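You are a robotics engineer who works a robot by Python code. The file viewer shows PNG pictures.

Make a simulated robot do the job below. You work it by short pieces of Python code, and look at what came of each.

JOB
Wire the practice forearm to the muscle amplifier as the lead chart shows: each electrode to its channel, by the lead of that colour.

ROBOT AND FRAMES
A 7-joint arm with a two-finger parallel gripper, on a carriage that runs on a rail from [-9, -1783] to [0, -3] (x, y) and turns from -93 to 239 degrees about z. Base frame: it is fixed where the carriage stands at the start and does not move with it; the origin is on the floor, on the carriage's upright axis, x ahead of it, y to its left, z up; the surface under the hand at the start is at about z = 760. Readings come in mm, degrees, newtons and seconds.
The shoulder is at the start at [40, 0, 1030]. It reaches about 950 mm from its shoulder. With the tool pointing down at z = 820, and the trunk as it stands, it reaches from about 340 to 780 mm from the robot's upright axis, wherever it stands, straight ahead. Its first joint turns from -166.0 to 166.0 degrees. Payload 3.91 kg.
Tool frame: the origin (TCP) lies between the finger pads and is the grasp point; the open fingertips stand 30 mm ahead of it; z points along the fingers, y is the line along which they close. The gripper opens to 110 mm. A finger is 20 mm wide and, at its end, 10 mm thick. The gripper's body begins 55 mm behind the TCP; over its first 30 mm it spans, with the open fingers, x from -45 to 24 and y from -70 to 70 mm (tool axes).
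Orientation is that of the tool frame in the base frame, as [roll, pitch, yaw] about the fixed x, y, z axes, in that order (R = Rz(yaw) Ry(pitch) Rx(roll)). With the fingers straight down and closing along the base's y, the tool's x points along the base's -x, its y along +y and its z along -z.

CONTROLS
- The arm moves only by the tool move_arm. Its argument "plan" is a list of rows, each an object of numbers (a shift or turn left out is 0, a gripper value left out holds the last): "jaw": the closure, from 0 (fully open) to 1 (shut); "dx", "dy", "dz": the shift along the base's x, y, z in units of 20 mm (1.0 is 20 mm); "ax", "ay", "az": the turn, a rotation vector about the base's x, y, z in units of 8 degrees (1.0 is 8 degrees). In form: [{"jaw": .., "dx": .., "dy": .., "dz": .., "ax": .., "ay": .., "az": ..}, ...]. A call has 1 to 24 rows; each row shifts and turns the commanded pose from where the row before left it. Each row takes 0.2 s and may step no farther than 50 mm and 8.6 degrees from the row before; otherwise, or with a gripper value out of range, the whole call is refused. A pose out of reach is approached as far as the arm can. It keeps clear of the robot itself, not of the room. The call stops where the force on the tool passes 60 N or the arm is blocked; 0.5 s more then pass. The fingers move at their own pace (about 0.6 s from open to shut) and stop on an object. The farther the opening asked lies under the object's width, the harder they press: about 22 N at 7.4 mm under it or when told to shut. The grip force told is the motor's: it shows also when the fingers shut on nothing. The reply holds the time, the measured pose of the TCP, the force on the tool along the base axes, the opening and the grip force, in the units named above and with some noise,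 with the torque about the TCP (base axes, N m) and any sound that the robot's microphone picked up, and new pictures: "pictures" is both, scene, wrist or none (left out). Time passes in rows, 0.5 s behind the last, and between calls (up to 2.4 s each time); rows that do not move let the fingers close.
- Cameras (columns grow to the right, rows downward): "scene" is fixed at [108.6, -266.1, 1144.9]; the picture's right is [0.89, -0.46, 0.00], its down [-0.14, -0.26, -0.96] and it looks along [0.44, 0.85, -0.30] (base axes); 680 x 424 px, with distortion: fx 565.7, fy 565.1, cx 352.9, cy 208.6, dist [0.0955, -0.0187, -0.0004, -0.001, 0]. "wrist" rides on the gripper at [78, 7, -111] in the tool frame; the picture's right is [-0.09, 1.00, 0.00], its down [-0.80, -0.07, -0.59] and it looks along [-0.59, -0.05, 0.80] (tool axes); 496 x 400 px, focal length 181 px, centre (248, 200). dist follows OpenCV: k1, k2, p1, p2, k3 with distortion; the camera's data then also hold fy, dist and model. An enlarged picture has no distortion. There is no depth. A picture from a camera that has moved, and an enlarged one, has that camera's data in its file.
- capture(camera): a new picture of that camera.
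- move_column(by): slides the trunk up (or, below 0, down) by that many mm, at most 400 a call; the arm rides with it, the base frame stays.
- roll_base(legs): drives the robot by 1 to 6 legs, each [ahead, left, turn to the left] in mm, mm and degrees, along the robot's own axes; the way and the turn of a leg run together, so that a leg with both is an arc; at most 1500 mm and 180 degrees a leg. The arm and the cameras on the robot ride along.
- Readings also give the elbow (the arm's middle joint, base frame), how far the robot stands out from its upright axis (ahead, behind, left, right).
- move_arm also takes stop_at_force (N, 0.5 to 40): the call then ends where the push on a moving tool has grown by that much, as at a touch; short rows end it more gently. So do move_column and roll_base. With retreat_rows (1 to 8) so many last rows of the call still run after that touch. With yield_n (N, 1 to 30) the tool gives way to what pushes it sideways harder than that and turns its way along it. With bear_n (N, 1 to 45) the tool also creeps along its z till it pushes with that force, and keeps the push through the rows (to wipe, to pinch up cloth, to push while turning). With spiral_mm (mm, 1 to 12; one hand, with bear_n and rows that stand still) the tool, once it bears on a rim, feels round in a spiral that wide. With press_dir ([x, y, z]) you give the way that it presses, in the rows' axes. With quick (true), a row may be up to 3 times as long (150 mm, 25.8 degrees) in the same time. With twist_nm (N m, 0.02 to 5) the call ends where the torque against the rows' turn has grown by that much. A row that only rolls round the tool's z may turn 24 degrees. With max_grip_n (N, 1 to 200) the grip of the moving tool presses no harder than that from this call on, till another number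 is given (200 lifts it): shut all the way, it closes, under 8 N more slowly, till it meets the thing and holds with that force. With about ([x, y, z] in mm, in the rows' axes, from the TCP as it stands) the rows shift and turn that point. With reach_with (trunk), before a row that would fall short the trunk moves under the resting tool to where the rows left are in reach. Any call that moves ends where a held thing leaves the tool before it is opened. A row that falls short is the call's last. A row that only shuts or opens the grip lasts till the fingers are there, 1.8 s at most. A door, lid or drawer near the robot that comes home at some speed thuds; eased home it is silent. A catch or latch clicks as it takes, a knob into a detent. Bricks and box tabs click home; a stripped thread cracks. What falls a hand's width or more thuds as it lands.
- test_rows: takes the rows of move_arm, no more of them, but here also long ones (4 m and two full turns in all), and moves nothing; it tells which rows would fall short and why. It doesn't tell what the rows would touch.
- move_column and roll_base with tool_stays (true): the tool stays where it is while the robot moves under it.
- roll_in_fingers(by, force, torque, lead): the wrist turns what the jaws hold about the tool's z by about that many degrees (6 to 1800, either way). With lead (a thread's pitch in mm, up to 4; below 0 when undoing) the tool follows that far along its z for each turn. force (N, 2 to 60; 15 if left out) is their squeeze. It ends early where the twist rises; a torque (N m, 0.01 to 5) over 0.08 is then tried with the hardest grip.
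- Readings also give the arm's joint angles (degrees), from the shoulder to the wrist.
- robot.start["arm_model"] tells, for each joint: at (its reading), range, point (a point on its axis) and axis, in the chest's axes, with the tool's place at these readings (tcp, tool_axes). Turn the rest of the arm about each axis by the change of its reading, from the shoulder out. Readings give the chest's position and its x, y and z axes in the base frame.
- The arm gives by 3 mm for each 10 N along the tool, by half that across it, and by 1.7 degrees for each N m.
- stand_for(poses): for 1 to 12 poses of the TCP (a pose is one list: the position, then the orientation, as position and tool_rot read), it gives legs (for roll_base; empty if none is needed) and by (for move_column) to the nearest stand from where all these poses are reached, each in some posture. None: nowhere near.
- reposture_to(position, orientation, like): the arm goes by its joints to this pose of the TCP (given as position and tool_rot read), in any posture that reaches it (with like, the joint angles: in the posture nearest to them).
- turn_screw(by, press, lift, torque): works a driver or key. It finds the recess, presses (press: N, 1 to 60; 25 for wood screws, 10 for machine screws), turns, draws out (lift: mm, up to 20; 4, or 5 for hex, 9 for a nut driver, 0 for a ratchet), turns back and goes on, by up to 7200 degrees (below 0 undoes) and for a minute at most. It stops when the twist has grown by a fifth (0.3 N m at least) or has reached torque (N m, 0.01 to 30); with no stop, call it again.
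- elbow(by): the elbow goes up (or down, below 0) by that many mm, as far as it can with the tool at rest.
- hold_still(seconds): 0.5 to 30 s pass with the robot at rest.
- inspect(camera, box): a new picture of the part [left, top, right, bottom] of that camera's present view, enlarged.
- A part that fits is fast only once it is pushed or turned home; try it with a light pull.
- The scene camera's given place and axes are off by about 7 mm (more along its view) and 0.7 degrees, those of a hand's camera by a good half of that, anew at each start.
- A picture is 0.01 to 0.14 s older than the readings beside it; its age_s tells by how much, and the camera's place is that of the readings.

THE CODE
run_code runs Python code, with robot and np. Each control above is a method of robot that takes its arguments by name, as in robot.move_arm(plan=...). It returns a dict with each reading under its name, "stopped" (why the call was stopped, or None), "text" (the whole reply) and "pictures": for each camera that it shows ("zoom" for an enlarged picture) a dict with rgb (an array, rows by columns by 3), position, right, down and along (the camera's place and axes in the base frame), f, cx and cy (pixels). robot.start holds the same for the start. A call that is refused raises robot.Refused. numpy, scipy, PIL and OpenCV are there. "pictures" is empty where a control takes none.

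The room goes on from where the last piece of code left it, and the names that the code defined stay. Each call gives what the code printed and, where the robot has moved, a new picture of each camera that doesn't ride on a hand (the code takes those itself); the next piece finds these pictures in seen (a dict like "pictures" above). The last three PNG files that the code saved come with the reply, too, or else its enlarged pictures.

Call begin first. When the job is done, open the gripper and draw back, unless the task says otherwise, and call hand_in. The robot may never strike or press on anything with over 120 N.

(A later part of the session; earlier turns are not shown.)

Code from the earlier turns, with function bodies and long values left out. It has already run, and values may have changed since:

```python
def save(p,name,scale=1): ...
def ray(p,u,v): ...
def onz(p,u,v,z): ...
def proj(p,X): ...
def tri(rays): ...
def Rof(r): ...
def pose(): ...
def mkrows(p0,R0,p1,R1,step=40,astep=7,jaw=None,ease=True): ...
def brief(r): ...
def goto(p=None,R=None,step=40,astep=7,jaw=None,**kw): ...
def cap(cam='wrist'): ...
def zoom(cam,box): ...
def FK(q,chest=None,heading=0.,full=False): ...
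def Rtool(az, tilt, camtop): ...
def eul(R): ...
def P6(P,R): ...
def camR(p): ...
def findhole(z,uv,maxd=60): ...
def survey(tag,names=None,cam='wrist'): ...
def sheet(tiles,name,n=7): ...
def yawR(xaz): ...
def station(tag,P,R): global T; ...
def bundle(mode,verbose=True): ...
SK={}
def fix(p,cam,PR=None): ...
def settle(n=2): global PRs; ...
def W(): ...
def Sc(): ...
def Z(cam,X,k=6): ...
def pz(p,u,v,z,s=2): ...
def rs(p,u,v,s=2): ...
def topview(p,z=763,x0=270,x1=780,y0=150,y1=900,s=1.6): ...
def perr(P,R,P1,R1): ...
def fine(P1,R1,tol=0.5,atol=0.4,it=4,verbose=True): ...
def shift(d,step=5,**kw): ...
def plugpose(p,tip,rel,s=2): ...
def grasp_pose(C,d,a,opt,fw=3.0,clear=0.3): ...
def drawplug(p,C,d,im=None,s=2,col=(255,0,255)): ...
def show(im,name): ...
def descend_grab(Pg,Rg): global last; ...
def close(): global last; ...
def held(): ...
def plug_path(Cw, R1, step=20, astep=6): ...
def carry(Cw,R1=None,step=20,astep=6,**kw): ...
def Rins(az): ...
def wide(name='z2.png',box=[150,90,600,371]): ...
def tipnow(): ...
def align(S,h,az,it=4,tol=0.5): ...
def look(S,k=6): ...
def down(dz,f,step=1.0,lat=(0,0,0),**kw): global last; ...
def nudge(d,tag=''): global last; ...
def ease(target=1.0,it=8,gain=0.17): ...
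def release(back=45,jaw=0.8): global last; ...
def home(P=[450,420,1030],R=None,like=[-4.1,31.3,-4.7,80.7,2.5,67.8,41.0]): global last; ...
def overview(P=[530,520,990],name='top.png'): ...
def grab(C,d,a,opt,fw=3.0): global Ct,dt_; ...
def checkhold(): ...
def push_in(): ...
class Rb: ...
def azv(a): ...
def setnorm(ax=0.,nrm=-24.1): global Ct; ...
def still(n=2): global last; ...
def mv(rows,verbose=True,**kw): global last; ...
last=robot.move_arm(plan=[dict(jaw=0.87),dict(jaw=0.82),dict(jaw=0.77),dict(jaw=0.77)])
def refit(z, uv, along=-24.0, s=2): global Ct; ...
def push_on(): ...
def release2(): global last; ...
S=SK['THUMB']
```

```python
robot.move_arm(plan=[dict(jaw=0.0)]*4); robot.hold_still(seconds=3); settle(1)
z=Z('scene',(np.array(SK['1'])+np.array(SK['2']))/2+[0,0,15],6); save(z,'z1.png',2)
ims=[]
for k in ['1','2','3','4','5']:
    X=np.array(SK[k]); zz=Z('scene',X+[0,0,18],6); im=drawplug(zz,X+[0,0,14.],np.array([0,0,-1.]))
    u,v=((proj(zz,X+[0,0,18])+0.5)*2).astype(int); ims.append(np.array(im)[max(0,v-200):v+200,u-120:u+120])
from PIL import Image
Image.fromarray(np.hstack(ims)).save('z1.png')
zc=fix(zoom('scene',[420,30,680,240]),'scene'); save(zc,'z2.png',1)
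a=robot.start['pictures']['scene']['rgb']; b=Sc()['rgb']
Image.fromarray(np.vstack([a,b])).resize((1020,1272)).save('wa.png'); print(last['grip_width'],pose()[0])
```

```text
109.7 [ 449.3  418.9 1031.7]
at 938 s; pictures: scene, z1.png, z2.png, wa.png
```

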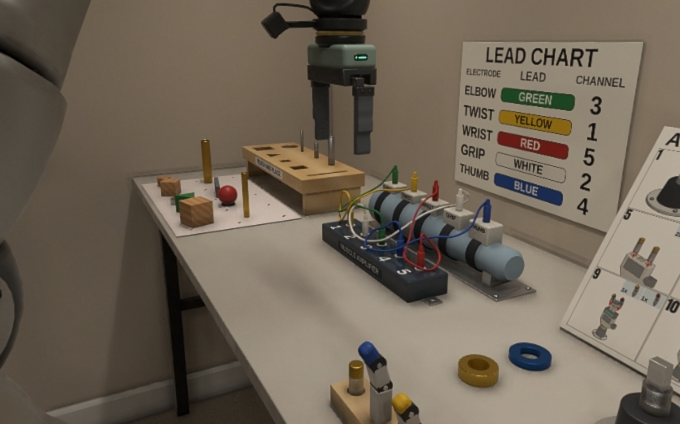

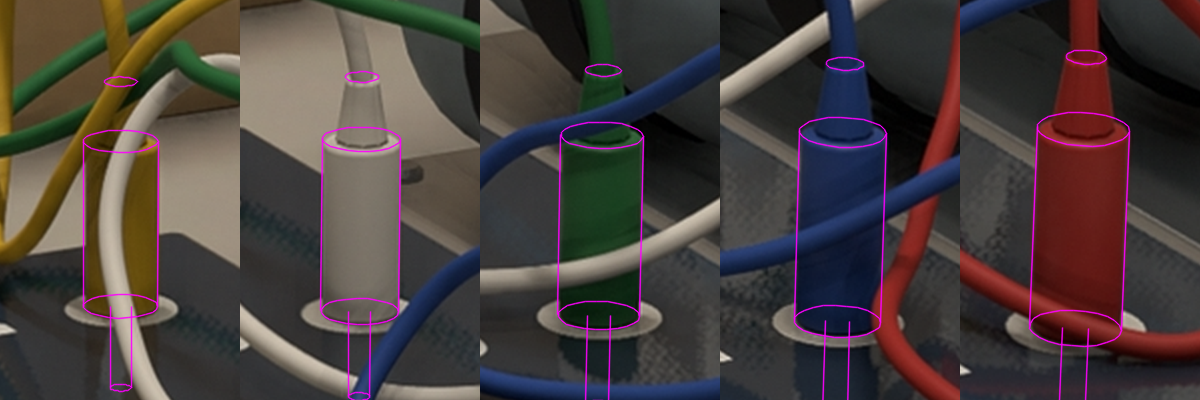

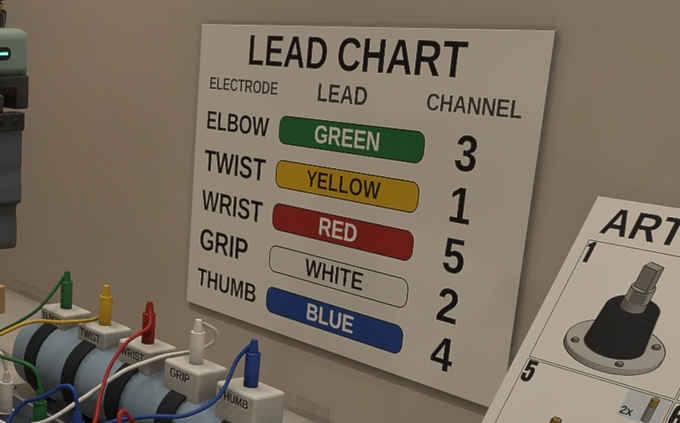

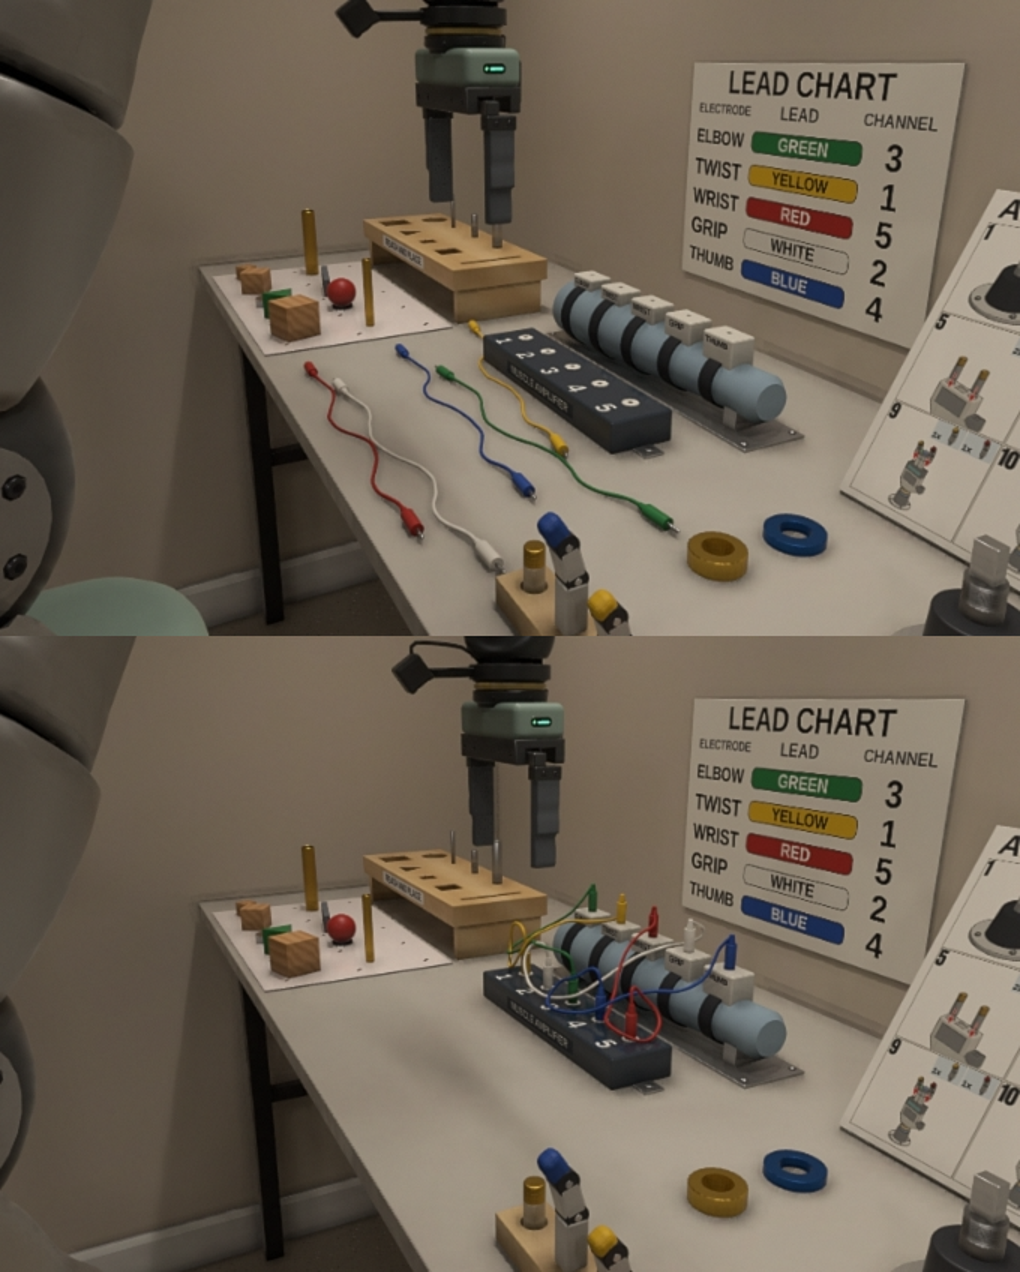

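Request:
hand_in()

```text
Handed in.
```

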